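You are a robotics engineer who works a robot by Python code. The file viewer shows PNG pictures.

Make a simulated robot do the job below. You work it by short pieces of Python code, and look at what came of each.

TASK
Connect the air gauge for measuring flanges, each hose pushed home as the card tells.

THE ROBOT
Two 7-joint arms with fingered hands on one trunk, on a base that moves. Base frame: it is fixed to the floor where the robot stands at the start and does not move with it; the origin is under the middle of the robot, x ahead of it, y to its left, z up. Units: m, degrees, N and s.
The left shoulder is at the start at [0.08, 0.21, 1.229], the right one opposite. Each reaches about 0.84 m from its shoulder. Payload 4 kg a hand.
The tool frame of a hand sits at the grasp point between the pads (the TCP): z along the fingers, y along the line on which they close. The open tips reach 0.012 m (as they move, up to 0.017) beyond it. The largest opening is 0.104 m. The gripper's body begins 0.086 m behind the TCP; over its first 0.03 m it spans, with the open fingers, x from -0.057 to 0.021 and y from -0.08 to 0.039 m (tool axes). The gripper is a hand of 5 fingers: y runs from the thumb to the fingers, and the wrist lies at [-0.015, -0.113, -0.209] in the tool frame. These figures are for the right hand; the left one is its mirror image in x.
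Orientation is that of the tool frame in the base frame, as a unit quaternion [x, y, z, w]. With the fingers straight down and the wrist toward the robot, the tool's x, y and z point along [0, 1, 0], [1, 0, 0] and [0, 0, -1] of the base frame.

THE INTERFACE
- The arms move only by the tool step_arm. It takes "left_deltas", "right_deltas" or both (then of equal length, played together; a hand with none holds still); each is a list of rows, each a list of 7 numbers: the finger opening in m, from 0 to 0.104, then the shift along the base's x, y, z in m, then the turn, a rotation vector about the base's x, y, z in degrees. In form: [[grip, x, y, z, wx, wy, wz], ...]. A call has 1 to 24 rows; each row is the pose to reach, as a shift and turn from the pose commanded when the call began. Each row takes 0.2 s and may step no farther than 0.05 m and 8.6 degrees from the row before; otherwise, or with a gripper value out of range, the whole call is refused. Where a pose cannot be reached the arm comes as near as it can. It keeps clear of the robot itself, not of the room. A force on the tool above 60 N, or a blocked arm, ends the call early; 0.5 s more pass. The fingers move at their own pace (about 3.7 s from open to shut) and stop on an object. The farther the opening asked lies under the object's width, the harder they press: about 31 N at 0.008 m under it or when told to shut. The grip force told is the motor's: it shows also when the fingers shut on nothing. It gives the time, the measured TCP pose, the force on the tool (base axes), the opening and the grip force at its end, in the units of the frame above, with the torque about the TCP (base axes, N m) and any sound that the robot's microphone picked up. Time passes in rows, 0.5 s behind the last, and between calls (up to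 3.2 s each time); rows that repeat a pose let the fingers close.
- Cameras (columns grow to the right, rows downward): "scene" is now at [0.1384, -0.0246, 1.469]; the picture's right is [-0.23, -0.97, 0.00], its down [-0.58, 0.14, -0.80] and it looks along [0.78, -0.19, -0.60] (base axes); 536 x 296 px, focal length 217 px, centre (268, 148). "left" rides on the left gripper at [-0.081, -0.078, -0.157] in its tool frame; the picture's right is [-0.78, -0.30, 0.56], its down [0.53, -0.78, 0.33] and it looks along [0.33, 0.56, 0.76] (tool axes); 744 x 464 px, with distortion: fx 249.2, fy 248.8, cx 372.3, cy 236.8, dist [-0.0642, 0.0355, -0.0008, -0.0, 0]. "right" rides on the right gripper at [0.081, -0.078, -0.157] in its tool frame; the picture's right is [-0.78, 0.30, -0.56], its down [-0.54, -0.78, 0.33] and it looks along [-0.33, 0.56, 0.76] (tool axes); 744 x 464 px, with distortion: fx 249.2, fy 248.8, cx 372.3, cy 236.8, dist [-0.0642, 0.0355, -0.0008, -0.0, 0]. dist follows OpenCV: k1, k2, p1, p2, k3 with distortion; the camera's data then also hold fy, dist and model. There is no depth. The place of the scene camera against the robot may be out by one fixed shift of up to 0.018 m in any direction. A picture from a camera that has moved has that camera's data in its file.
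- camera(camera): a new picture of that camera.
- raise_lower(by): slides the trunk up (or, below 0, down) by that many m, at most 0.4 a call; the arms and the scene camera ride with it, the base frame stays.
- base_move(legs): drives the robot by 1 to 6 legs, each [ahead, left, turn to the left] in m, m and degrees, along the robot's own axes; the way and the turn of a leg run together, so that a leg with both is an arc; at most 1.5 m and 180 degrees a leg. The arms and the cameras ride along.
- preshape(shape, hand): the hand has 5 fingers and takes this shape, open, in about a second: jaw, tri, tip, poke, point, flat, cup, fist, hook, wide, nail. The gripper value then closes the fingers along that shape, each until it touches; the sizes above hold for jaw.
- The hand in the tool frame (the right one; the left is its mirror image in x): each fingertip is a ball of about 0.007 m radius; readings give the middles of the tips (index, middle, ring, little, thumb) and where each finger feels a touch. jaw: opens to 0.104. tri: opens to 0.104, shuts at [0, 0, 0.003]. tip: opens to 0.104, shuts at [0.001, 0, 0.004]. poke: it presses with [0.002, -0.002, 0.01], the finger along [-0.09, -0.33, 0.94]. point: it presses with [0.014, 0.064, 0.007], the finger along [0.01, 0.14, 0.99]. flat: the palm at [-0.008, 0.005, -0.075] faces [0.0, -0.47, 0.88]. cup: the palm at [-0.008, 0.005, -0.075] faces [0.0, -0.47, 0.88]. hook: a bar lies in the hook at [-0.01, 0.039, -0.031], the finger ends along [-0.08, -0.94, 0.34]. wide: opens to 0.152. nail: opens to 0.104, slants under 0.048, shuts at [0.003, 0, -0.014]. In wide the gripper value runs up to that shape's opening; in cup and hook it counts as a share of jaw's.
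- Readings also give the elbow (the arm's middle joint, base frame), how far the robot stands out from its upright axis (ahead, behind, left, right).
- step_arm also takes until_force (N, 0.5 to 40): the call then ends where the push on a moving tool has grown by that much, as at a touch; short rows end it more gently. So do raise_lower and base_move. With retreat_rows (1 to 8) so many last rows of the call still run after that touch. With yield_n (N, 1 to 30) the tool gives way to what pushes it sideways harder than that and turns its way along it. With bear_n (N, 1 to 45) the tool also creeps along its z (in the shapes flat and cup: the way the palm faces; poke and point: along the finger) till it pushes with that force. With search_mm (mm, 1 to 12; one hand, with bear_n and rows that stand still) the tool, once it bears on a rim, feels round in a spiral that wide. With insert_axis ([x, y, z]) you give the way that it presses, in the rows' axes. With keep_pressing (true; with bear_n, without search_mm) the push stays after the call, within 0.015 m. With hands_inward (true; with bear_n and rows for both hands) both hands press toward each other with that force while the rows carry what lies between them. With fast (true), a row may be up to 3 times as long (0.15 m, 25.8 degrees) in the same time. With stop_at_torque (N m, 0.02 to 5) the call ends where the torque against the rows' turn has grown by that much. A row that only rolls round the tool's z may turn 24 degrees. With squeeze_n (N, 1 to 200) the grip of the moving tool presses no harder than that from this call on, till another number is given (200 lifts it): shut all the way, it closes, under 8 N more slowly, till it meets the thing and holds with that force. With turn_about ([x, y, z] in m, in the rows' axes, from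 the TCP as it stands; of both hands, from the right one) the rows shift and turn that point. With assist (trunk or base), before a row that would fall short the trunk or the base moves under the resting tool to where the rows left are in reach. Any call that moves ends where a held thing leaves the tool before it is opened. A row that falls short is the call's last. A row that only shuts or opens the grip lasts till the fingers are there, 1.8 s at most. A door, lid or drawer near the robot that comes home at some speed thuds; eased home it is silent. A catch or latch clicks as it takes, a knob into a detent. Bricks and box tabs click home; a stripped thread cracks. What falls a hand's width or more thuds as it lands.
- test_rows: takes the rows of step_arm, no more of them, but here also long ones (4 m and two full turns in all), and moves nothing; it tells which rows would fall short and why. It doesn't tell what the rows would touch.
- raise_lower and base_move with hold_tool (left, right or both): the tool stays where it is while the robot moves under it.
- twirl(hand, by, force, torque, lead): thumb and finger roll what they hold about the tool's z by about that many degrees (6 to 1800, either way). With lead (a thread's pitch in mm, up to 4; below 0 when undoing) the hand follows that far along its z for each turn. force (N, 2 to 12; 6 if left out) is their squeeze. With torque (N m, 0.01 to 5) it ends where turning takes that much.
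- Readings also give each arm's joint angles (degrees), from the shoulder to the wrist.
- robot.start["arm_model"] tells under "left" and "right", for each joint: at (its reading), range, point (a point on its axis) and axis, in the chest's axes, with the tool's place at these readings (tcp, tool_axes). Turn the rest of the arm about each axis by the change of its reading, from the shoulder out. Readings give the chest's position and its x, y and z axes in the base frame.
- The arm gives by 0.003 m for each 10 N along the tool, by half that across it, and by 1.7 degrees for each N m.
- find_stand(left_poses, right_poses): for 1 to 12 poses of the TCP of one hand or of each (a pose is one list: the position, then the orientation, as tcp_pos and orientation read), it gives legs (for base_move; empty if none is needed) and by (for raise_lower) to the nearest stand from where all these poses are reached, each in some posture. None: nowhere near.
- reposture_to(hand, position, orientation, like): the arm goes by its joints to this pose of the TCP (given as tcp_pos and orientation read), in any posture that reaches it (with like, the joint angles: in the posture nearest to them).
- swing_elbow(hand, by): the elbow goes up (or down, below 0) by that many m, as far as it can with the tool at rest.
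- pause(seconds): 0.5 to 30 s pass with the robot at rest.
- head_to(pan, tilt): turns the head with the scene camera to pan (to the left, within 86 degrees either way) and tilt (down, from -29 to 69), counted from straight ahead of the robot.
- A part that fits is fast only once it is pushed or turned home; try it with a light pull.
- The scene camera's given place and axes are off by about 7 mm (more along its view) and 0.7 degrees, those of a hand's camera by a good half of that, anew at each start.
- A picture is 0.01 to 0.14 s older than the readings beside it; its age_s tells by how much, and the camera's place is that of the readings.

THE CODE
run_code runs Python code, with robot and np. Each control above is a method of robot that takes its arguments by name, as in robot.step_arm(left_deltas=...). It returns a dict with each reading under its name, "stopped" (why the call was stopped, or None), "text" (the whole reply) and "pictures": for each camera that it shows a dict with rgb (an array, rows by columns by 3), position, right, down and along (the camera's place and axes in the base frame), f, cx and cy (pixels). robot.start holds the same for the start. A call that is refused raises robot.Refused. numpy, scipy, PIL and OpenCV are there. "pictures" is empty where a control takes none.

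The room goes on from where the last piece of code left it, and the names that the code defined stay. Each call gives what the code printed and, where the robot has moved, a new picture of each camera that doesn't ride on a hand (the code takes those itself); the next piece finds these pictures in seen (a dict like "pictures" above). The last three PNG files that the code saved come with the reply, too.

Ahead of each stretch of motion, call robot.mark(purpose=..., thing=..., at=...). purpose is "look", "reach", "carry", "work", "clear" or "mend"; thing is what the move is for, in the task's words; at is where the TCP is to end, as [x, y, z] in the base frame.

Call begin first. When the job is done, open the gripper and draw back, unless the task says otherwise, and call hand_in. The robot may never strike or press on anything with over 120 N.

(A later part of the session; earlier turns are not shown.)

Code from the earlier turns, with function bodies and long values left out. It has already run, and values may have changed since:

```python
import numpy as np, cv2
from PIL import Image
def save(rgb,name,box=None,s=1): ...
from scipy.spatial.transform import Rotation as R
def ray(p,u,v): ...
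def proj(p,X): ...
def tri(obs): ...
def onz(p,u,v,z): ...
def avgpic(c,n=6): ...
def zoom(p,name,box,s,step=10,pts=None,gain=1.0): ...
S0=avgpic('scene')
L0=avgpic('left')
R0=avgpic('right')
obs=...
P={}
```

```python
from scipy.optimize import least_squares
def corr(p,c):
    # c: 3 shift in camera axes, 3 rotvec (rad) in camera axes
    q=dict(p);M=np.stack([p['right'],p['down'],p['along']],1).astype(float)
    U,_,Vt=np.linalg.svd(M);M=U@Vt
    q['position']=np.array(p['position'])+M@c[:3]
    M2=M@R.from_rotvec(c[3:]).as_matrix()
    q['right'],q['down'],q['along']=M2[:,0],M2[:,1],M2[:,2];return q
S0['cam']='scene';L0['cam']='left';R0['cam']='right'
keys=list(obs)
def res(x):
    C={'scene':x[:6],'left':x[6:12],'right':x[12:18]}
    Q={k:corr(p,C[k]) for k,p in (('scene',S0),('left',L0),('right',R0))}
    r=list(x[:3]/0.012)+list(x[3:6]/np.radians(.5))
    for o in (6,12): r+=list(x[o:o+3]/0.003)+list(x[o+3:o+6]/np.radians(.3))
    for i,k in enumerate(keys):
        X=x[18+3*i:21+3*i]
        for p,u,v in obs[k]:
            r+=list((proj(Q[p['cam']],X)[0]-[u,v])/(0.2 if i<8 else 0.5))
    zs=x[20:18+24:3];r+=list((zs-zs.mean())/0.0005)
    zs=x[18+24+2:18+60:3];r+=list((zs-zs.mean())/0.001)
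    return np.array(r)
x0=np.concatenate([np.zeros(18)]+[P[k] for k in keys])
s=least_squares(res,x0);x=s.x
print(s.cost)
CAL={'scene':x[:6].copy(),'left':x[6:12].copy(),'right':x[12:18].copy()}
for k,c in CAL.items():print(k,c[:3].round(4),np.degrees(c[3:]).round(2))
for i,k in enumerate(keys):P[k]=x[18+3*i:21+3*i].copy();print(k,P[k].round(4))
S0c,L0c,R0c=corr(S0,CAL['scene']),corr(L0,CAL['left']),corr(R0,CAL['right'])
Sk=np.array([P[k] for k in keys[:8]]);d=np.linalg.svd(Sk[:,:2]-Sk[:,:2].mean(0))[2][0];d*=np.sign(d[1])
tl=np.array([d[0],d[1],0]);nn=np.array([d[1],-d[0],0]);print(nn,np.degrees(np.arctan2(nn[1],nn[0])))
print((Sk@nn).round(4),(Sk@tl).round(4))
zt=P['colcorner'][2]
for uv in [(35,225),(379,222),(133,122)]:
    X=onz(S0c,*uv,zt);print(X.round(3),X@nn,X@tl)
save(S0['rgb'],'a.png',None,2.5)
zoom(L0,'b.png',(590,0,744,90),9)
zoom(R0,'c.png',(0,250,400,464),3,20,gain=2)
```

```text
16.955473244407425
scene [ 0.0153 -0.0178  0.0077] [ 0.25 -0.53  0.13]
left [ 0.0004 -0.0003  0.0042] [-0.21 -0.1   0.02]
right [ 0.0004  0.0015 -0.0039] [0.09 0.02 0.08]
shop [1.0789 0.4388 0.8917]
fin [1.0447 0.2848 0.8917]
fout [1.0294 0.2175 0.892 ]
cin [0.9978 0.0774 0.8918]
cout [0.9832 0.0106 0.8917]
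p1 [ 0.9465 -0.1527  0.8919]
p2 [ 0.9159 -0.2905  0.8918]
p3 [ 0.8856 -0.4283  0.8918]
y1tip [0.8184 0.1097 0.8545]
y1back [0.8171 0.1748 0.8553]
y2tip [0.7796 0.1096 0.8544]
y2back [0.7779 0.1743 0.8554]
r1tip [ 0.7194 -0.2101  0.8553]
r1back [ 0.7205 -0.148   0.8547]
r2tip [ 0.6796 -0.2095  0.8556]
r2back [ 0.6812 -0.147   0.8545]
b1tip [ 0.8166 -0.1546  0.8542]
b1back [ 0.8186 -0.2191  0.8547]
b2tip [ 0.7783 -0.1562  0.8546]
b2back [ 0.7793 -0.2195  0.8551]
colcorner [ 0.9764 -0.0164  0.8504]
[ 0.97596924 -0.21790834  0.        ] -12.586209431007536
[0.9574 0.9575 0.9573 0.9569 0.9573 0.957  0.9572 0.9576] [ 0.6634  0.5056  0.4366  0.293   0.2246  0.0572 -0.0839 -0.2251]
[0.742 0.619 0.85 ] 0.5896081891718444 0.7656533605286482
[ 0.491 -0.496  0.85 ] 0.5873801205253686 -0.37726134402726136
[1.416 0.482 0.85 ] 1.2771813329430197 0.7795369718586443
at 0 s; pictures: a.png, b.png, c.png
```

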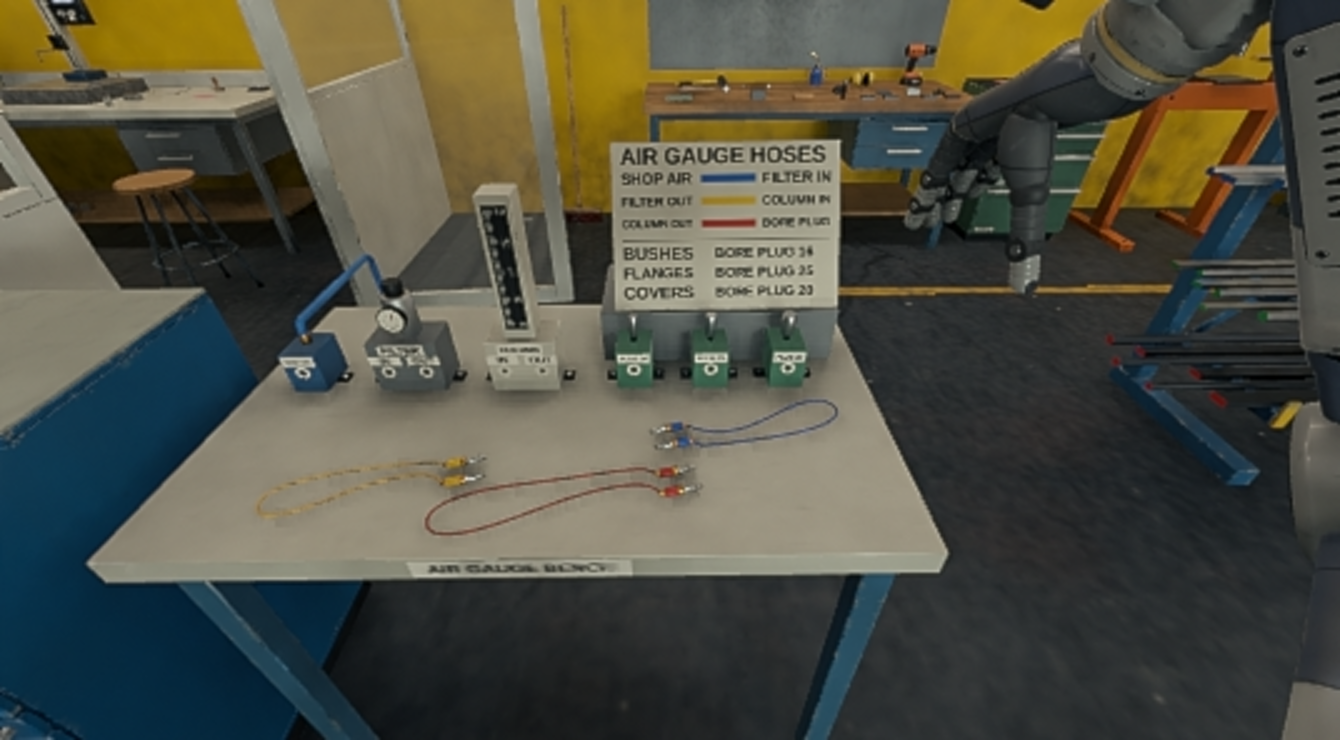

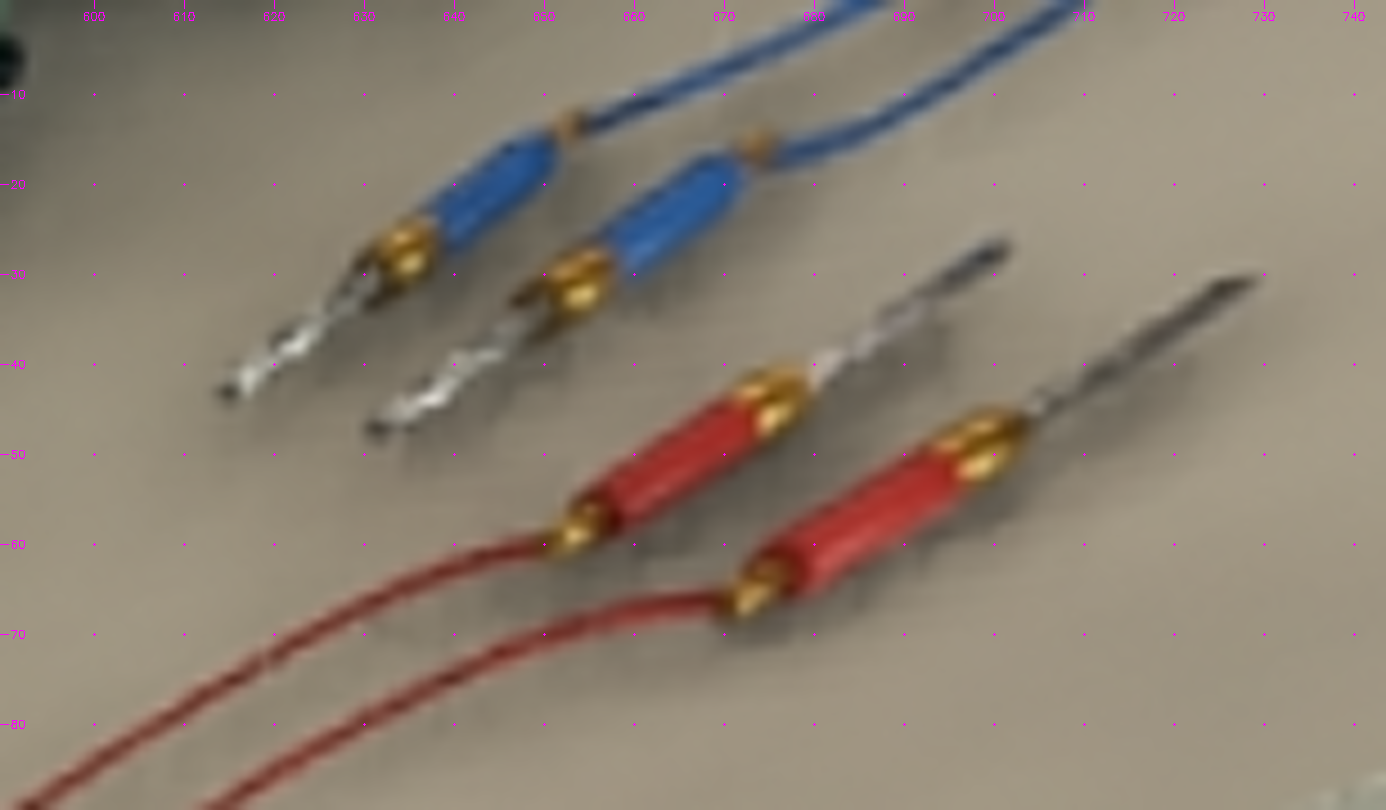

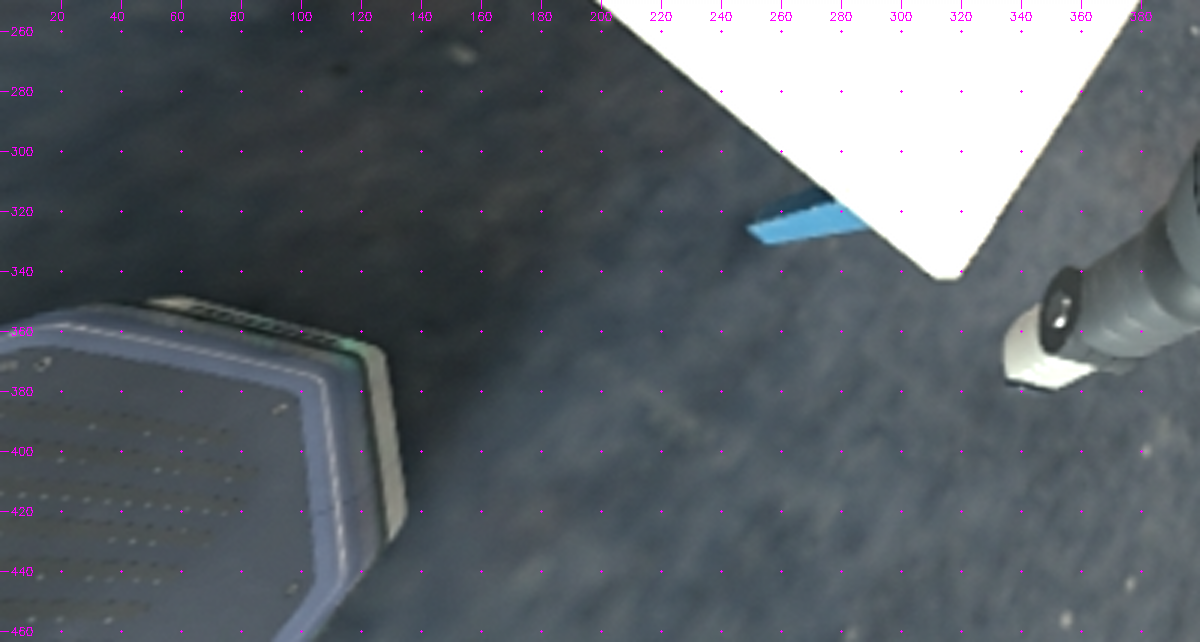

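```python
up=np.array([0,0,1.])
def B(X): X=np.array(X);return np.array([X@nn,X@tl,X[2]])
def W(n,t,z): return n*nn+t*tl+z*up
def onn(p,u,v,n):
    o,d=ray(p,u,v);return o+d*(n-o@nn)/(d@nn)
for k,o in {'regknob':[(S0c,156.5,113.5),(L0c,397,61)],'gauge':[(S0c,155.7,127.8),(L0c,406.6,82.3)],
 'pipe_low':[(S0c,121.7,135),(L0c,364.7,123.3)],'pipe_top':[(S0c,147,103),(L0c,352,72)],
 'filter top fr':[(S0c,173,137.5),(R0c,182.5,7)],'filter top br':[(S0c,178,128),(R0c,210,5.5),(L0c,426.5,69.5)],
 'col top fr':[(S0c,221.5,136.5),(R0c,253,81)],'tower bot fr':[(S0c,213.5,134.7),(R0c,247.5,66)],
 'p3 top':[(S0c,315,126),(R0c,378,185)],'p1 top':[(S0c,252.7,125.8),(R0c,306.5,109)],
 'p3 top fr':[(S0c,322.3,139.6),(R0c,370,206.5)],
 'card bl':[(S0c,245.5,123.5),(R0c,307.5,99.5)],'card tl':[(S0c,244,57),(R0c,384,1)],'card tr':[(S0c,336,55.5),(R0c,488,131)]}.items():
    X,e=tri(o);print(k,B(X).round(3),np.round(e,4))
print('tower top',B(onn(S0c,190,77,0.975)).round(3),B(onn(S0c,206,77,0.975)).round(3))
print('cab floor',B(onz(S0c,116,290,0)).round(3),B(onz(L0c,431,311,0)).round(3))
print('cab top',B(tri([(S0c,82,115),(L0c,310,131)])[0]).round(3))
print('leg',B(onz(L0c,456,280,0)).round(3),B(onz(R0c,252,328,0)).round(3))
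hb=[(281,185),(284,193),(290,202),(300,209.5),(310,213.7),(320,217),(330,220),(340,223),(349,227),(355,232),(357,238),(355.5,243),(350,245),(340,243),(330,239),(320,233.5),(310,227),(300,220),(290,213),(280,205),(274,195)]
def hl(p,uv):
    X=np.array([onz(p,u,v,0.853) for u,v in uv]);return np.linalg.norm(np.diff(X,axis=0),axis=1).sum()
print('blue',hl(R0c,hb))
print('yellow',hl(S0c,[(177,185),(160,185.5),(140,188.3),(120,192),(108,196),(103,202),(107,206),(120,203.5),(135,198),(150,192.5),(168,189),(176,192.7)]))
print('red',hl(S0c,[(262.4,188.8),(255,187),(235,189.5),(210,193),(190,196),(175,202),(170,208),(173,212.5),(185,212.5),(200,208.7),(220,201),(235,196.5),(255,193),(264,197)]))
for uv in [(107,376),(25,359),(115,445)]: print([onz(R0c,*uv,z).round(3) for z in (.2,.3)])
AM=robot.start['arm_model']
def fk(h,q):
    m=AM[h];T=np.eye(4);pts=[]
    for i in range(7):
        a=np.array(m['axis'][i]);a=a/np.linalg.norm(a);p=np.array(m['point'][i])
        pts.append(T[:3,:3]@p+T[:3,3])
        Ri=R.from_rotvec(a*np.radians(q[i]-m['at'][i])).as_matrix();Ti=np.eye(4);Ti[:3,:3]=Ri;Ti[:3,3]=p-Ri@p;T=T@Ti
    return T[:3,:3]@np.array(m['tcp'])+T[:3,3],T[:3,:3]@np.array(m['tool_axes']).T,np.array(pts)
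def ik(h,pos,Rm,base,q0,w=0.002):
    # base = (x,y,heading deg,chest z)
    Rb=R.from_euler('z',base[2],degrees=True).as_matrix();o=np.array([base[0],base[1],base[3]])
    p=Rb.T@(pos-o);Rl=Rb.T@Rm;rg=np.array(AM[h]['range']);q0=np.clip(q0,rg[:,0]+2.1,rg[:,1]-2.1)
    def f(q):
        a,b,_=fk(h,q);return np.concatenate([(a-p)*100,R.from_matrix(b@Rl.T).as_rotvec()*20,(q-q0)*w])
    s=least_squares(f,q0,bounds=(rg[:,0]+2,rg[:,1]-2));a,b,pts=fk(h,s.x)
    return s.x,np.linalg.norm(a-p),np.degrees(R.from_matrix(b@Rl.T).magnitude()),pts@Rb.T+o
def grip_R(h,d,roll=0,tilt=0):
    # plug tip along d; roll>0 leans the wrist to the finger side
    d=np.array(d,float);d/=np.linalg.norm(d);sg=1 if h=='right' else -1
    x=sg*d;z=-up+d*(d@up);z/=np.linalg.norm(z);y=np.cross(z,x)
    return np.stack([x,y,z],1)@R.from_euler('x',roll,degrees=True).as_matrix()@R.from_euler('y',sg*tilt,degrees=True).as_matrix()
print(B(grip_R('right',nn,60)@[-.015,-.113,-.209]),B(grip_R('left',nn,60)@[.015,-.113,-.209]),B(grip_R('left',nn,0,30)@[.015,-.113,-.209]))
```

```text
regknob [1.002 0.469 1.046] [0.0011 0.0011]
gauge [0.962 0.471 0.999] [0.001 0.001]
pipe_low [1.003 0.664 0.937] [0.0002 0.0002]
pipe_top [1.296 0.668 0.964] [0.0029 0.0029]
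filter top fr [0.96  0.409 0.948] [0.0003 0.0003]
filter top br [1.034 0.409 0.952] [0.001  0.0007 0.0003]
col top fr [0.95  0.191 0.958] [0. 0.]
tower bot fr [0.975 0.233 0.953] [0.0022 0.0022]
p3 top [ 1.003 -0.225  0.975] [0.0003 0.0003]
p1 top [0.995 0.056 0.983] [0.0001 0.0001]
p3 top fr [ 0.962 -0.255  0.928] [0.0008 0.0008]
card bl [1.06  0.094 0.956] [0.0023 0.0023]
card tl [1.222 0.096 1.219] [0.0011 0.0011]
card tr [ 1.223 -0.333  1.223] [0.0003 0.0003]
tower top [0.975 0.28  1.21 ] [0.975 0.22  1.21 ]
cab floor [0.713 0.925 0.   ] [0.491 0.919 0.   ]
cab top [1.102 0.889 0.986]
leg [0.629 0.727 0.   ] [ 0.64  -0.323  0.   ]
blue 0.5946917203544319
yellow 0.5603721058636224
red 0.722244538933709
[array([ 0.233, -0.097,  0.2  ]), array([ 0.247, -0.11 ,  0.3  ])]
[array([0.235, 0.09 , 0.2  ]), array([0.248, 0.063, 0.3  ])]
[array([ 0.086, -0.246,  0.2  ]), array([ 0.111, -0.247,  0.3  ])]
[-0.015      -0.12449931  0.20236087] [-0.015       0.12449931  0.20236087] [-0.11749038 -0.113       0.17349931]
at 0 s; pictures: none, as the robot has not moved
```

```python
np.set_printoptions(suppress=True,linewidth=200,precision=4)
HD=np.degrees(np.arctan2(nn[1],nn[0]))
def stand(n,t,z=1.229,h=None):
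    X=W(n,t,0);return (X[0],X[1],HD if h is None else h,z)
qn={'right':np.array([20,60,-30,80,70,-60,20.]),'left':np.array([20,60,-30,80,70,-60,20.])}
def show(name,h,pos,Rm,st):
    q,ep,er,pts=ik(h,pos,Rm,st,np.array(AM[h]['at']))
    print(f'{name:14s}',h,q.round(0),round(ep,3),round(er,1),'elbow',B(pts[3]).round(2),'wr',B(pts[5]).round(2))
ey=np.array([0,1.,0])
for k in ('y1','y2','r1','r2','b1','b2'):print(k,B(P[k+'tip']),B(P[k+'back']))
for t in (0.1,0.3,0.5):
    st=stand(0.37,t,1.229);print('--- t',t)
    show('b1','right',P['b1back']+.02*ey,grip_R('right',ey),st)
    show('y1','left',P['y1back']-.02*ey,grip_R('left',-ey),st)
    show('r1','left',P['r1back']-.02*ey,grip_R('left',-ey),st)
    for s_,h,ro in [('shop','right',60),('shop','left',30),('fin','right',0),('fin','right',70),('fout','left',0),('fout','left',70),('cin','left',50),('cout','left',0),('cout','left',70),('p3','left',50)]:
        show(f'{s_} {ro}',h,P[s_]-.018*nn,grip_R(h,nn,ro),st)
```

```text
y1 [0.7748 0.2854 0.8545] [0.7594 0.3487 0.8553]
y2 [0.737  0.2768 0.8544] [0.7213 0.3396 0.8554]
r1 [ 0.7479 -0.0482  0.8553] [0.7354 0.0126 0.8547]
r2 [ 0.7089 -0.0563  0.8556] [0.6969 0.005  0.8545]
b1 [0.8306 0.0271 0.8542] [ 0.8467 -0.0355  0.8547]
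b2 [0.7937 0.0172 0.8546] [ 0.8084 -0.0444  0.8551]
--- t 0.1
b1             right [ 54.  41. -93. 104.  20. -69.  38.] 0.0 0.0 elbow [ 0.55 -0.28  1.  ] wr [ 0.73 -0.06  1.06]
y1             left [  85.   49. -118.  121.   10.  -73.   63.] 0.0 0.0 elbow [0.45 0.54 1.04] wr [0.65 0.32 1.06]
r1             left [ -13.   52.  -86.   87.   17. -103.  106.] 0.0 0.0 elbow [0.68 0.28 1.04] wr [ 0.63 -0.02  1.06]
shop 60        right [-54.  74. -53.   4.  64. -35. 145.] 0.158 23.0 elbow [0.63 0.11 1.14] wr [0.78 0.37 1.08]
shop 30        left [ 39.  80. -65.   4.  59. -76.  56.] 0.003 1.1 elbow [0.66 0.51 1.17] wr [0.92 0.67 1.13]
fin 0          right [-55.  80. -66.   4.  44. -74. 147.] 0.126 38.6 elbow [0.63 0.12 1.17] wr [0.77 0.38 1.13]
fin 70         right [-44.  73. -42.   4.  66. -43. 127.] 0.053 10.5 elbow [0.66 0.08 1.13] wr [0.85 0.3  1.07]
fout 0         left [  33.   64.  -76.   62.   27. -105.  112.] 0.0 0.0 elbow [0.66 0.47 1.1 ] wr [0.92 0.32 1.1 ]
fout 70        left [ 41.  66. -52.  25.  77. -95.  68.] 0.0 0.0 elbow [0.64 0.5  1.1 ] wr [0.92 0.59 1.07]
cin 50         left [ 36.  59. -61.  61.  61. -93. 106.] 0.0 0.0 elbow [0.64 0.47 1.06] wr [0.92 0.38 1.11]
cout 0         left [   1.   68.  -74.   48.   36. -112.  130.] 0.0 0.0 elbow [0.72 0.33 1.11] wr [0.92 0.11 1.1 ]
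cout 70        left [ 34.  54. -58.  57.  75. -86. 101.] 0.0 0.0 elbow [0.63 0.45 1.04] wr [0.92 0.38 1.07]
p3 50          left [-42.  77. -58.   4.  67. -61. 134.] 0.034 9.2 elbow [0.67 0.13 1.15] wr [ 0.87 -0.09  1.11]
--- t 0.3
b1             right [ 85.  40. -85.  98.  45. -63.  -6.] 0.0 0.0 elbow [ 0.45 -0.1   1.  ] wr [ 0.73 -0.06  1.06]
y1             left [ 24.  45. -99. 107.   7. -99.  92.] 0.0 0.0 elbow [0.63 0.62 1.02] wr [0.65 0.32 1.06]
r1             left [-60.  71. -80.  23.  36. -82. 102.] 0.0 0.0 elbow [0.61 0.28 1.13] wr [ 0.63 -0.02  1.06]
shop 60        right [-43.  75. -45.   4.  61. -53. 131.] 0.04 9.5 elbow [0.67 0.27 1.14] wr [0.86 0.5  1.09]
shop 30        left [ 44.  65. -65.  55.  49. -95.  94.] 0.0 0.0 elbow [0.63 0.71 1.1 ] wr [0.92 0.67 1.13]
fin 0          right [-46.  79. -65.   4.  40. -91. 139.] 0.052 17.7 elbow [0.66 0.29 1.16] wr [0.84 0.53 1.12]
fin 70         right [-18.  61. -39.  32.  61. -68. 121.] 0.0 0.0 elbow [0.69 0.16 1.07] wr [0.92 0.35 1.07]
fout 0         left [   3.   67.  -74.   50.   35. -112.  129.] 0.0 0.0 elbow [0.72 0.54 1.11] wr [0.92 0.32 1.1 ]
fout 70        left [ 35.  54. -58.  56.  76. -87.  99.] 0.0 0.0 elbow [0.63 0.66 1.04] wr [0.92 0.59 1.07]
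cin 50         left [ 10.  60. -60.  57.  59. -88. 127.] 0.0 0.0 elbow [0.7  0.57 1.07] wr [0.92 0.38 1.11]
cout 0         left [-38.  78. -76.   4.  48. -99. 132.] 0.015 5.1 elbow [0.69 0.35 1.16] wr [0.9  0.13 1.11]
cout 70        left [  8.  55. -56.  53.  71. -74. 120.] 0.0 0.0 elbow [0.68 0.56 1.05] wr [0.92 0.38 1.07]
p3 50          left [-53.  76. -60.   4.  64. -42. 147.] 0.138 25.1 elbow [0.64 0.29 1.15] wr [0.78 0.04 1.09]
--- t 0.5
b1             right [ 76.  44. -49.  67.  58. -72. -47.] 0.0 0.0 elbow [0.48 0.09 1.  ] wr [ 0.73 -0.06  1.06]
y1             left [-26.  59. -82.  70.  23. -97. 105.] 0.0 0.0 elbow [0.69 0.62 1.07] wr [0.65 0.32 1.06]
r1             left [-72.  74. -80.   4.  38. -55. 103.] 0.086 22.3 elbow [0.55 0.44 1.14] wr [0.6  0.15 1.07]
shop 60        right [-15.  61. -42.  38.  54. -77. 127.] 0.0 0.0 elbow [0.7  0.34 1.07] wr [0.92 0.54 1.09]
shop 30        left [  24.   62.  -65.   64.   48. -101.  120.] 0.0 0.0 elbow [0.68 0.83 1.08] wr [0.92 0.67 1.13]
fin 0          right [ -30.   75.  -65.   11.   34. -104.  128.] 0.0 0.0 elbow [0.71 0.42 1.14] wr [0.92 0.62 1.1 ]
fin 70         right [ 12.  48. -41.  58.  60. -84. 112.] 0.0 0.0 elbow [0.65 0.23 1.02] wr [0.92 0.35 1.07]
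fout 0         left [-37.  78. -76.   4.  47. -99. 131.] 0.012 4.1 elbow [0.69 0.55 1.16] wr [0.9  0.34 1.11]
fout 70        left [ 10.  55. -57.  54.  71. -74. 119.] 0.0 0.0 elbow [0.68 0.77 1.05] wr [0.92 0.59 1.07]
cin 50         left [-29.  75. -58.  14.  66. -74. 128.] 0.0 0.0 elbow [0.71 0.59 1.14] wr [0.92 0.38 1.11]
cout 0         left [-49.  80. -73.   4.  49. -86. 142.] 0.075 24.9 elbow [0.65 0.5  1.17] wr [0.82 0.25 1.13]
cout 70        left [-33.  73. -48.   4.  78. -59. 114.] 0.001 0.3 elbow [0.69 0.57 1.13] wr [0.92 0.38 1.07]
p3 50          left [-60.  75. -54.   4.  57. -31. 154.] 0.285 35.1 elbow [0.61 0.47 1.14] wr [0.72 0.2  1.09]
at 0 s; pictures: none, as the robot has not moved
```

```python
for uv in [(127,367),(135,420),(65,349)]: print([onz(R0c,*uv,z).round(3) for z in (.05,.12)])
print('base top',tri([(R0c,107,376),(L0c,712,324)]),tri([(R0c,25,359),(L0c,636,344)]))
zoom(L0,'a.png',(350,200,500,330),8,gain=1.8)
zoom(L0,'b.png',(560,280,744,464),5,gain=1.8)
st=stand(0.38,0.43,1.229,3)
show('b1','right',P['b1back']+.02*ey,grip_R('right',ey),st)
for ro in (30,45,60,70):show(f'shop {ro}','right',P['shop']-.012*nn,grip_R('right',nn,ro),st)
st=stand(0.38,0.15,1.229,-28)
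show('b2','left',W(.83,.1,.86),grip_R('left',-ey),st)
show('y1','left',P['y1back']-.02*ey,grip_R('left',-ey),st)
show('y2','left',P['y2back']-.02*ey,grip_R('left',-ey),st)
show('r1','left',P['r1back']-.02*ey,grip_R('left',-ey),st)
show('r2','left',P['r2back']-.02*ey,grip_R('left',-ey),st)
for s_,h,ro in [('fin','left',60),('fout','left',0),('fout','left',70),('cin','left',50),('cout','left',0),('cout','left',70),('p3','left',60)]:
    show(f'{s_} {ro}',h,P[s_]-.012*nn,grip_R(h,nn,ro),st)
```

```text
[array([ 0.252, -0.109,  0.05 ]), array([ 0.259, -0.117,  0.12 ])]
[array([ 0.116, -0.246,  0.05 ]), array([ 0.13 , -0.247,  0.12 ])]
[array([0.258, 0.079, 0.05 ]), array([0.265, 0.062, 0.12 ])]
base top (array([ 0.2231, -0.0908,  0.1465]), [0.003138806749179924, 0.003138806749179852]) (array([0.2245, 0.1018, 0.1577]), [0.004873579966922727, 0.004873579966922718])
b1             right [ 98.  28. -40.  86.  47. -83. -50.] 0.0 0.0 elbow [0.52 0.12 0.96] wr [ 0.73 -0.06  1.06]
shop 30        right [-25.  77. -52.  10.  46. -89. 139.] 0.0 0.0 elbow [0.74 0.42 1.15] wr [0.93 0.66 1.13]
shop 45        right [-11.  65. -45.  37.  45. -87. 142.] 0.0 0.0 elbow [0.76 0.35 1.09] wr [0.93 0.6  1.12]
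shop 60        right [ -3.  55. -40.  50.  47. -79. 137.] 0.0 0.0 elbow [0.74 0.31 1.04] wr [0.93 0.54 1.09]
shop 70        right [  1.  49. -37.  54.  52. -73. 132.] 0.0 0.0 elbow [0.72 0.29 1.02] wr [0.93 0.51 1.07]
b2             left [  25.   48.  -92.  100.   11. -101.   97.] 0.0 0.0 elbow [0.73 0.39 1.03] wr [0.72 0.09 1.07]
y1             left [ 100.   56. -135.  130.    0.  -77.   81.] 0.0 0.0 elbow [0.52 0.59 1.08] wr [0.65 0.32 1.06]
y2             left [  99.   60. -145.  135.   -7.  -80.   91.] 0.0 0.0 elbow [0.53 0.6  1.09] wr [0.61 0.31 1.06]
r1             left [  -7.   51.  -86.   88.   18. -110.  114.] 0.0 0.0 elbow [0.73 0.26 1.04] wr [ 0.63 -0.02  1.06]
r2             left [ -12.   51.  -87.   89.   20. -113.  120.] 0.0 0.0 elbow [0.73 0.24 1.04] wr [ 0.59 -0.02  1.06]
fin 60         left [ 71.  61. -56.  48.  68. -98.  74.] 0.0 0.0 elbow [0.64 0.55 1.07] wr [0.93 0.63 1.09]
fout 0         left [  29.   35.  -23.   79.  -26. -113.   85.] 0.0 0.0 elbow [0.66 0.38 0.97] wr [0.93 0.32 1.1 ]
fout 70        left [ 70.  55. -55.  53.  74. -99.  79.] 0.0 0.0 elbow [0.64 0.53 1.05] wr [0.93 0.59 1.07]
cin 50         left [  56.   49.  -59.   79.   54. -100.  112.] 0.0 0.0 elbow [0.66 0.49 1.02] wr [0.93 0.38 1.11]
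cout 0         left [  20.   73.  -91.   63.   55. -113.  147.] 0.0 0.0 elbow [0.79 0.38 1.14] wr [0.93 0.11 1.1 ]
cout 70        left [ 55.  43. -57.  75.  67. -90. 108.] 0.0 0.0 elbow [0.65 0.47 1.  ] wr [0.93 0.38 1.07]
p3 60          left [-29.  76. -54.   4.  71. -59. 132.] 0.01 2.8 elbow [0.73 0.14 1.14] wr [ 0.91 -0.09  1.09]
at 0 s; pictures: a.png, b.png
```

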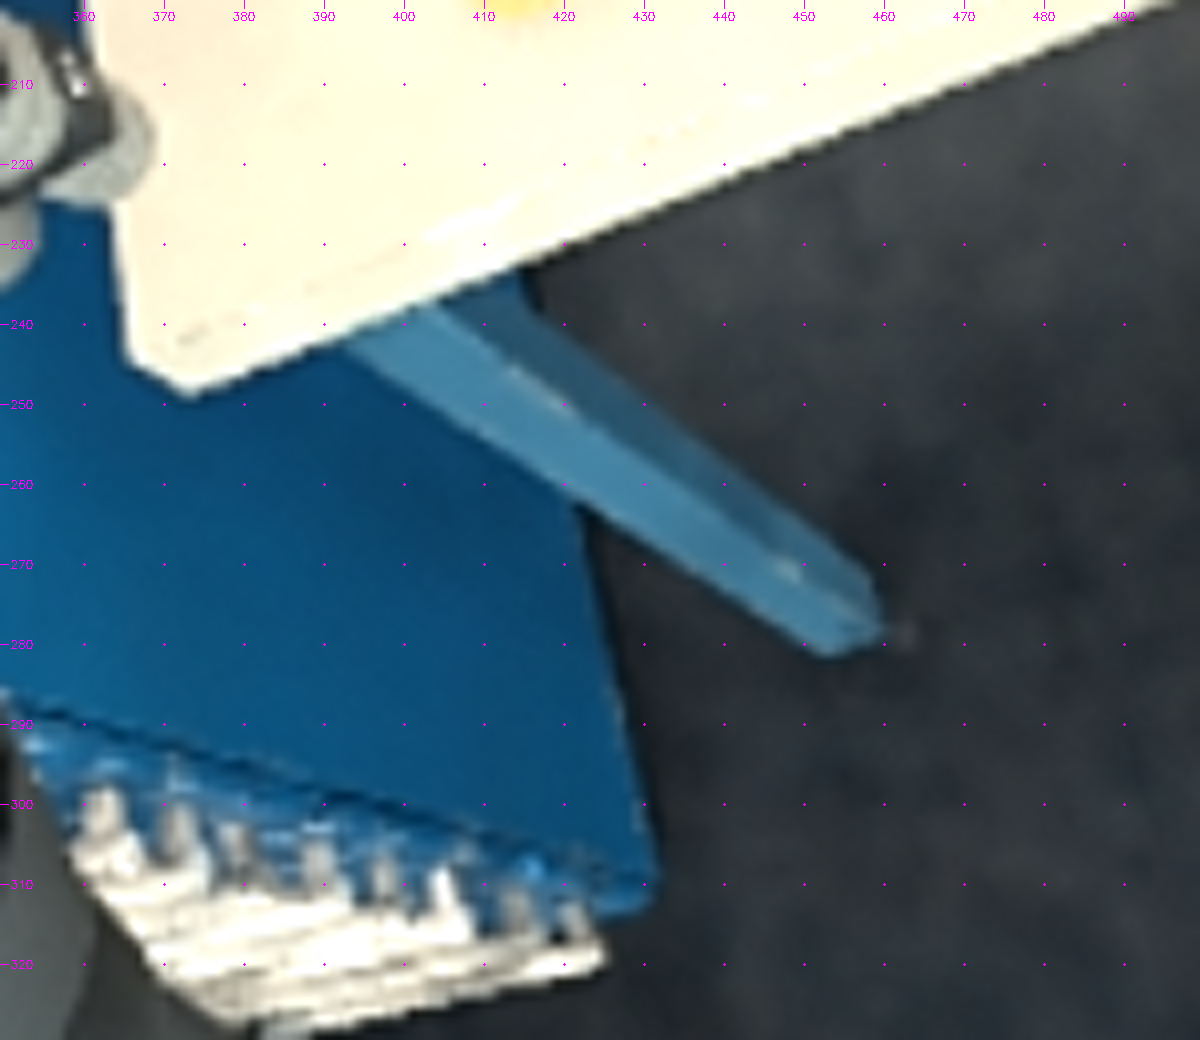

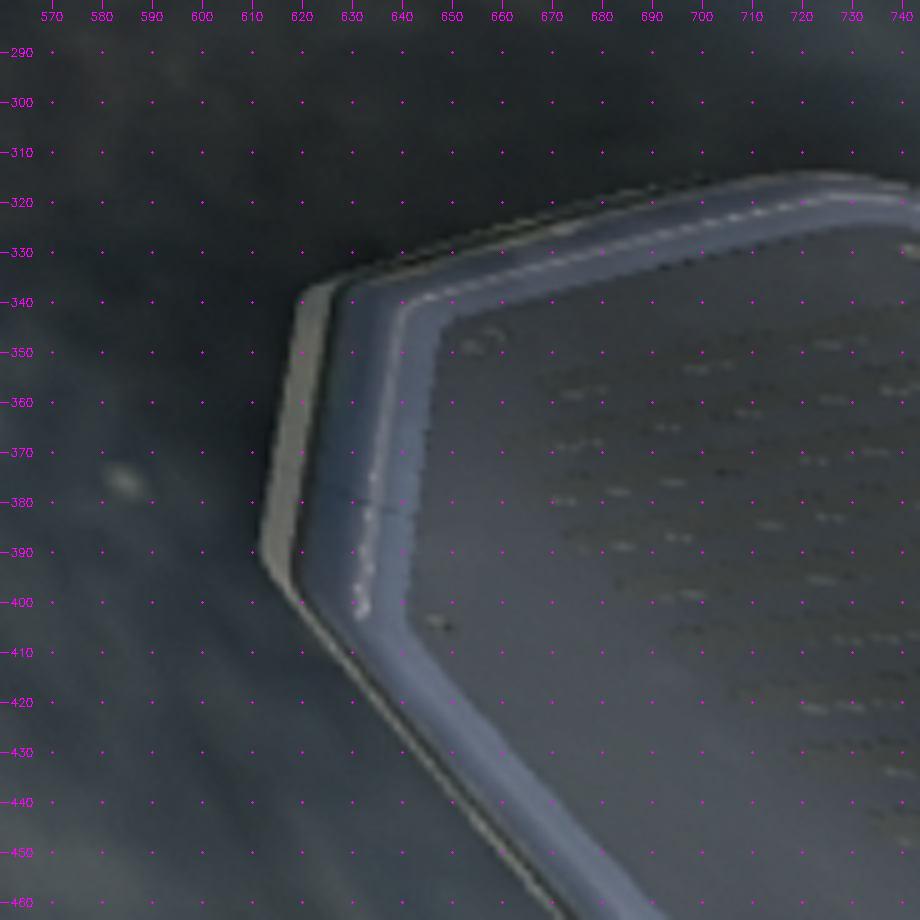

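```python
last=robot.start
def rd(r,hs=('left','right')):
    global last
    last=r
    print('stopped:',r['stopped'])
    skip=[h for h in ('left','right') if h not in hs]
    print('\n'.join(l for l in r['text'].split('\n') if not any(l.startswith(s) for s in skip)))
    return r
X=W(0.38,0.42,0)
robot.mark(purpose='reach',thing='blue hose, first end',at=[0.818,-0.198,0.862])
r=rd(robot.base_move(legs=[[float(X[0]),float(X[1]),0]]))
S1=avgpic('scene');L1=avgpic('left');R1=avgpic('right')
save(S1['rgb'],'a.png',None,2.5);save(L1['rgb'],'b.png',None,1.8);save(R1['rgb'],'c.png',None,1.8)
```

```text
stopped: None
time: 3.7
left_tcp_pos: [0.8551, 0.729, 1.3024]
left_orientation: [0.711, 0.703, -0.002, -0.001]
left_force: [0.5, -0.4, 0.2]
left_torque: [0.02, 0.04, 0.03]
left_opening: 0.1036
left_gripper_force: 0.0
left_shape: jaw
left_fingertips: [[-0.0057, 0.0578, 0.0022], [0.0112, 0.0594, 0.0042], [0.0272, 0.0599, 0.0004], [0.0434, 0.0566, -0.0203], [-0.0005, -0.0589, 0.0021]]
left_joint angles: [79.6, 100.9, -33.5, 87.0, 91.6, -110.3, 12.5]
left_elbow: [0.5887, 0.827, 1.2692]
right_tcp_pos: [0.9347, -0.0253, 1.3099]
right_orientation: [0.711, 0.703, -0.001, -0.001]
right_force: [0.6, -0.4, -0.1]
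right_torque: [-0.01, 0.02, 0.0]
right_opening: 0.1035
right_gripper_force: 0.0
right_shape: jaw
right_fingertips: [[0.0066, 0.0579, 0.0028], [-0.0112, 0.0584, 0.0038], [-0.0289, 0.0589, 0.0], [-0.0426, 0.0566, -0.0196], [0.0004, -0.059, 0.0021]]
right_joint angles: [54.0, 99.7, -31.1, 79.7, 71.0, -115.3, 17.5]
right_elbow: [0.699, -0.1395, 1.2629]
trunk travel left (down, up): [-0.604, 0.236]
robot x, y, heading: [0.4587, 0.3208, -0.5]
stands out: [0.559, 0.27, 0.561, 0.527]
chest position: [0.4607, 0.3233, 1.2279]
chest axes: [[0.9999, -0.0121, -0.0028], [0.0121, 0.9999, -0.0006], [0.0028, 0.0005, 1.0]]
head pan, tilt: [-13.4, 36.6]
at 4 s; pictures: scene, a.png, b.png, c.png
```

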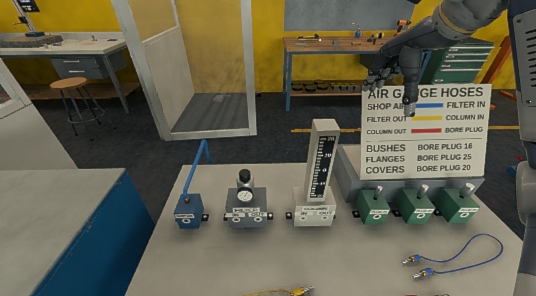

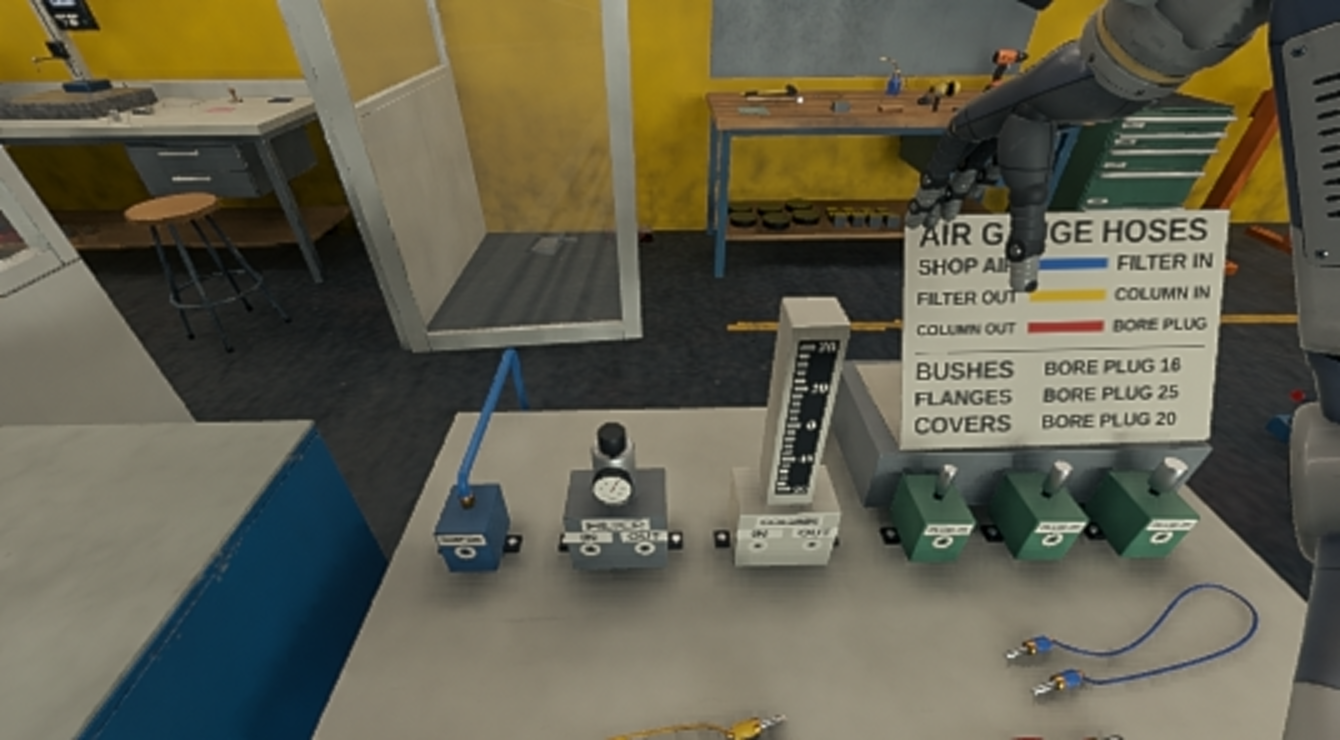

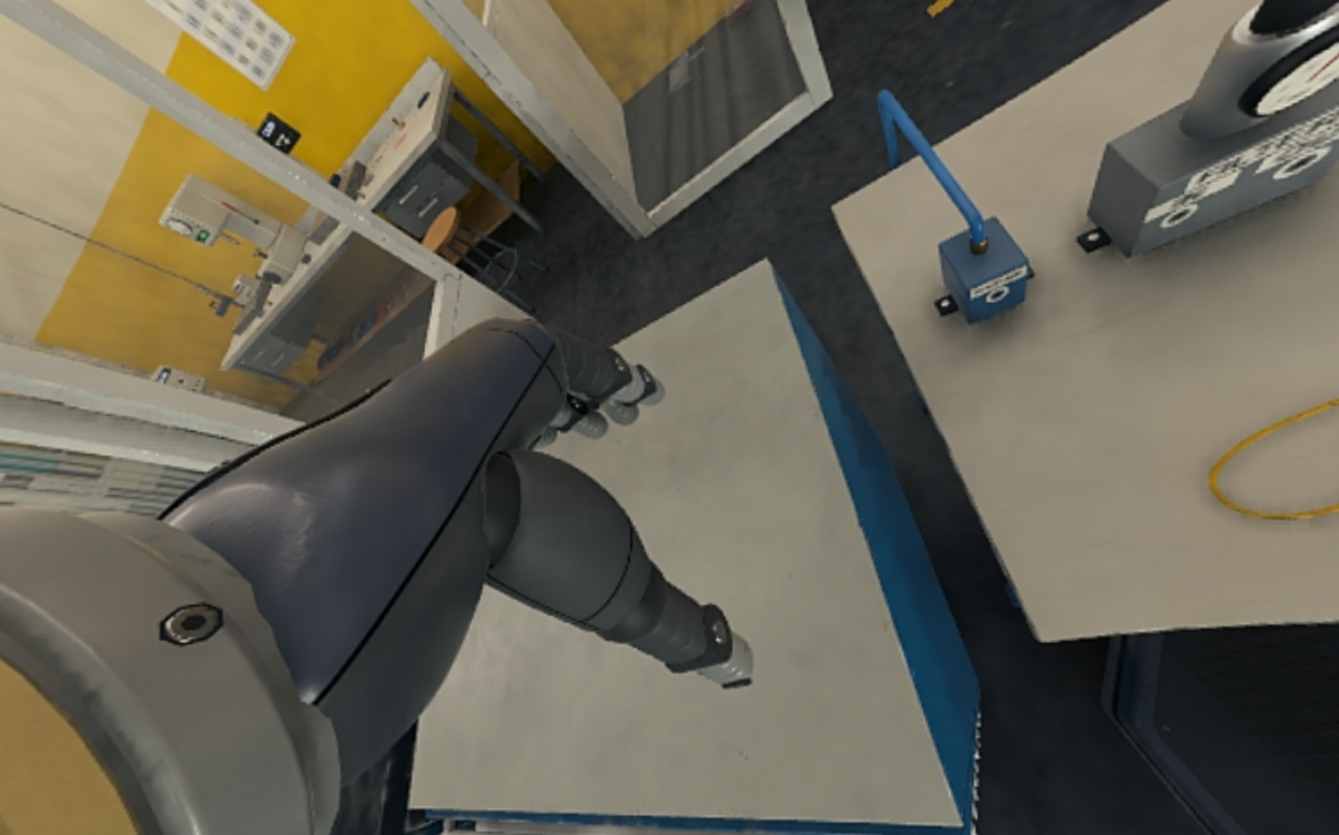

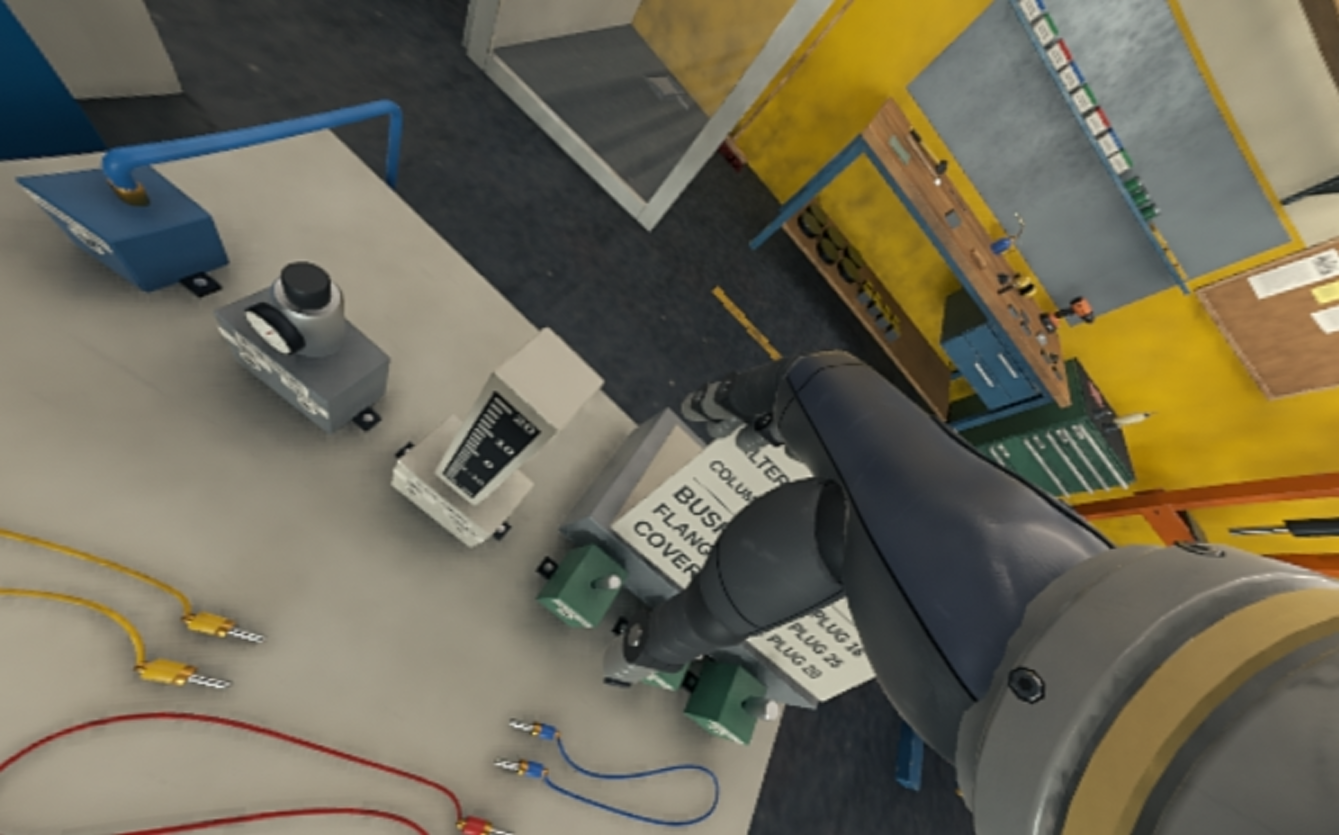

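```python
from scipy.spatial.transform import Slerp
def pose(h,r=None):
    r=r or last
    return np.array(r[h+'_tcp_pos'],float),R.from_quat(r[h+'_orientation']).as_matrix()
CMD={h:pose(h) for h in ('left','right')}
def bez(pts,s):
    pts=[np.array(p,float) for p in pts]
    while len(pts)>1: pts=[a*(1-s)+b*s for a,b in zip(pts[:-1],pts[1:])]
    return pts[0]
def mkrows(h,f,grip,vmax=0.042,wmax=7.8,nmin=3,ease=0.6):
    p0,R0_=CMD[h]
    for n in range(nmin,200):
        u=np.arange(n+1)/n;ss=(1-ease)*u+ease*(3*u*u-2*u**3)
        ps=[f(s) for s in ss]
        if all(np.linalg.norm(a[0]-b[0])<=vmax and np.degrees(R.from_matrix(a[1]@b[1].T).magnitude())<=wmax for a,b in zip(ps[:-1],ps[1:])):break
    return [(grip(s) if callable(grip) else grip,p,Rm) for s,(p,Rm) in zip(ss[1:],ps[1:])]
def deltas(h,rows,ref=None):
    p0,R0_=ref or CMD[h]
    return [[float(g)]+[float(v) for v in p-p0]+[float(v) for v in R.from_matrix(Rm@R0_.T).as_rotvec(degrees=True)] for g,p,Rm in rows]
def path(h,p1,R1=None,via=()):
    p0,R0_=CMD[h];R1=R0_ if R1 is None else R1
    rv=R.from_matrix(R1@R0_.T).as_rotvec()
    return lambda s:(bez([p0,*via,p1],s),R.from_rotvec(rv*s).as_matrix()@R0_)
def play(h,rows,quiet=False,**kw):
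    global last
    for i in range(0,len(rows),24):
        ch=rows[i:i+24]
        r=robot.step_arm(**{h+'_deltas':deltas(h,ch)},**kw);last=r
        if r['stopped'] or 'bear_n' in kw or 'yield_n' in kw: CMD[h]=pose(h,r)
        else: CMD[h]=(ch[-1][1].copy(),ch[-1][2].copy())
        if r['stopped']:break
    if not quiet: rd(r,(h,))
    p,Rm=pose(h,r);print('bench tcp',B(p),'err to cmd',(p-CMD[h][0])*1000,R.from_matrix(Rm@CMD[h][1].T).as_rotvec(degrees=True),'F bench',B(r[h+'_force']))
    return r
def test(h,rows):
    k=max(1,int(np.ceil(len(rows)/24)));rr=rows[::-1][::k][::-1]
    t=robot.test_rows(**{h+'_deltas':deltas(h,rr)});print(len(rows),'rows;',t['text']);return t
def pic(c,n=5):
    p=avgpic(c,n);p['cam']=c;p['state']=last;return p
for p,c in ((S1,'scene'),(L1,'left'),(R1,'right')):p['cam']=c;p['state']=last
def cc(p):return corr(p,CAL[p['cam']])
tgt=np.array([0.818,-0.199,0.925])
rows=mkrows('right',path('right',tgt,grip_R('right',ey),via=[[0.83,-0.19,1.2]]),0.03)
t=test('right',rows)
print(t.keys())
zoom(S1,'a.png',(160,180,490,296),4.2,20,pts=proj(cc(S1),list(P.values())))
zoom(R1,'b.png',(0,100,440,464),3.2,20,pts=proj(cc(R1),list(P.values())))
```

```text
14 rows; every row is in reach
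right fingertips at the last pose, as now bent (base frame): [[0.875, -0.194, 0.922], [0.876, -0.211, 0.921], [0.876, -0.228, 0.925], [0.874, -0.243, 0.944], [0.758, -0.2, 0.923]]
dict_keys(['stopped', 'text', 'every row is in reach', 'right fingertips at the last pose, as now bent (base frame)', 'pictures'])
at 4 s; pictures: scene, a.png, b.png
```

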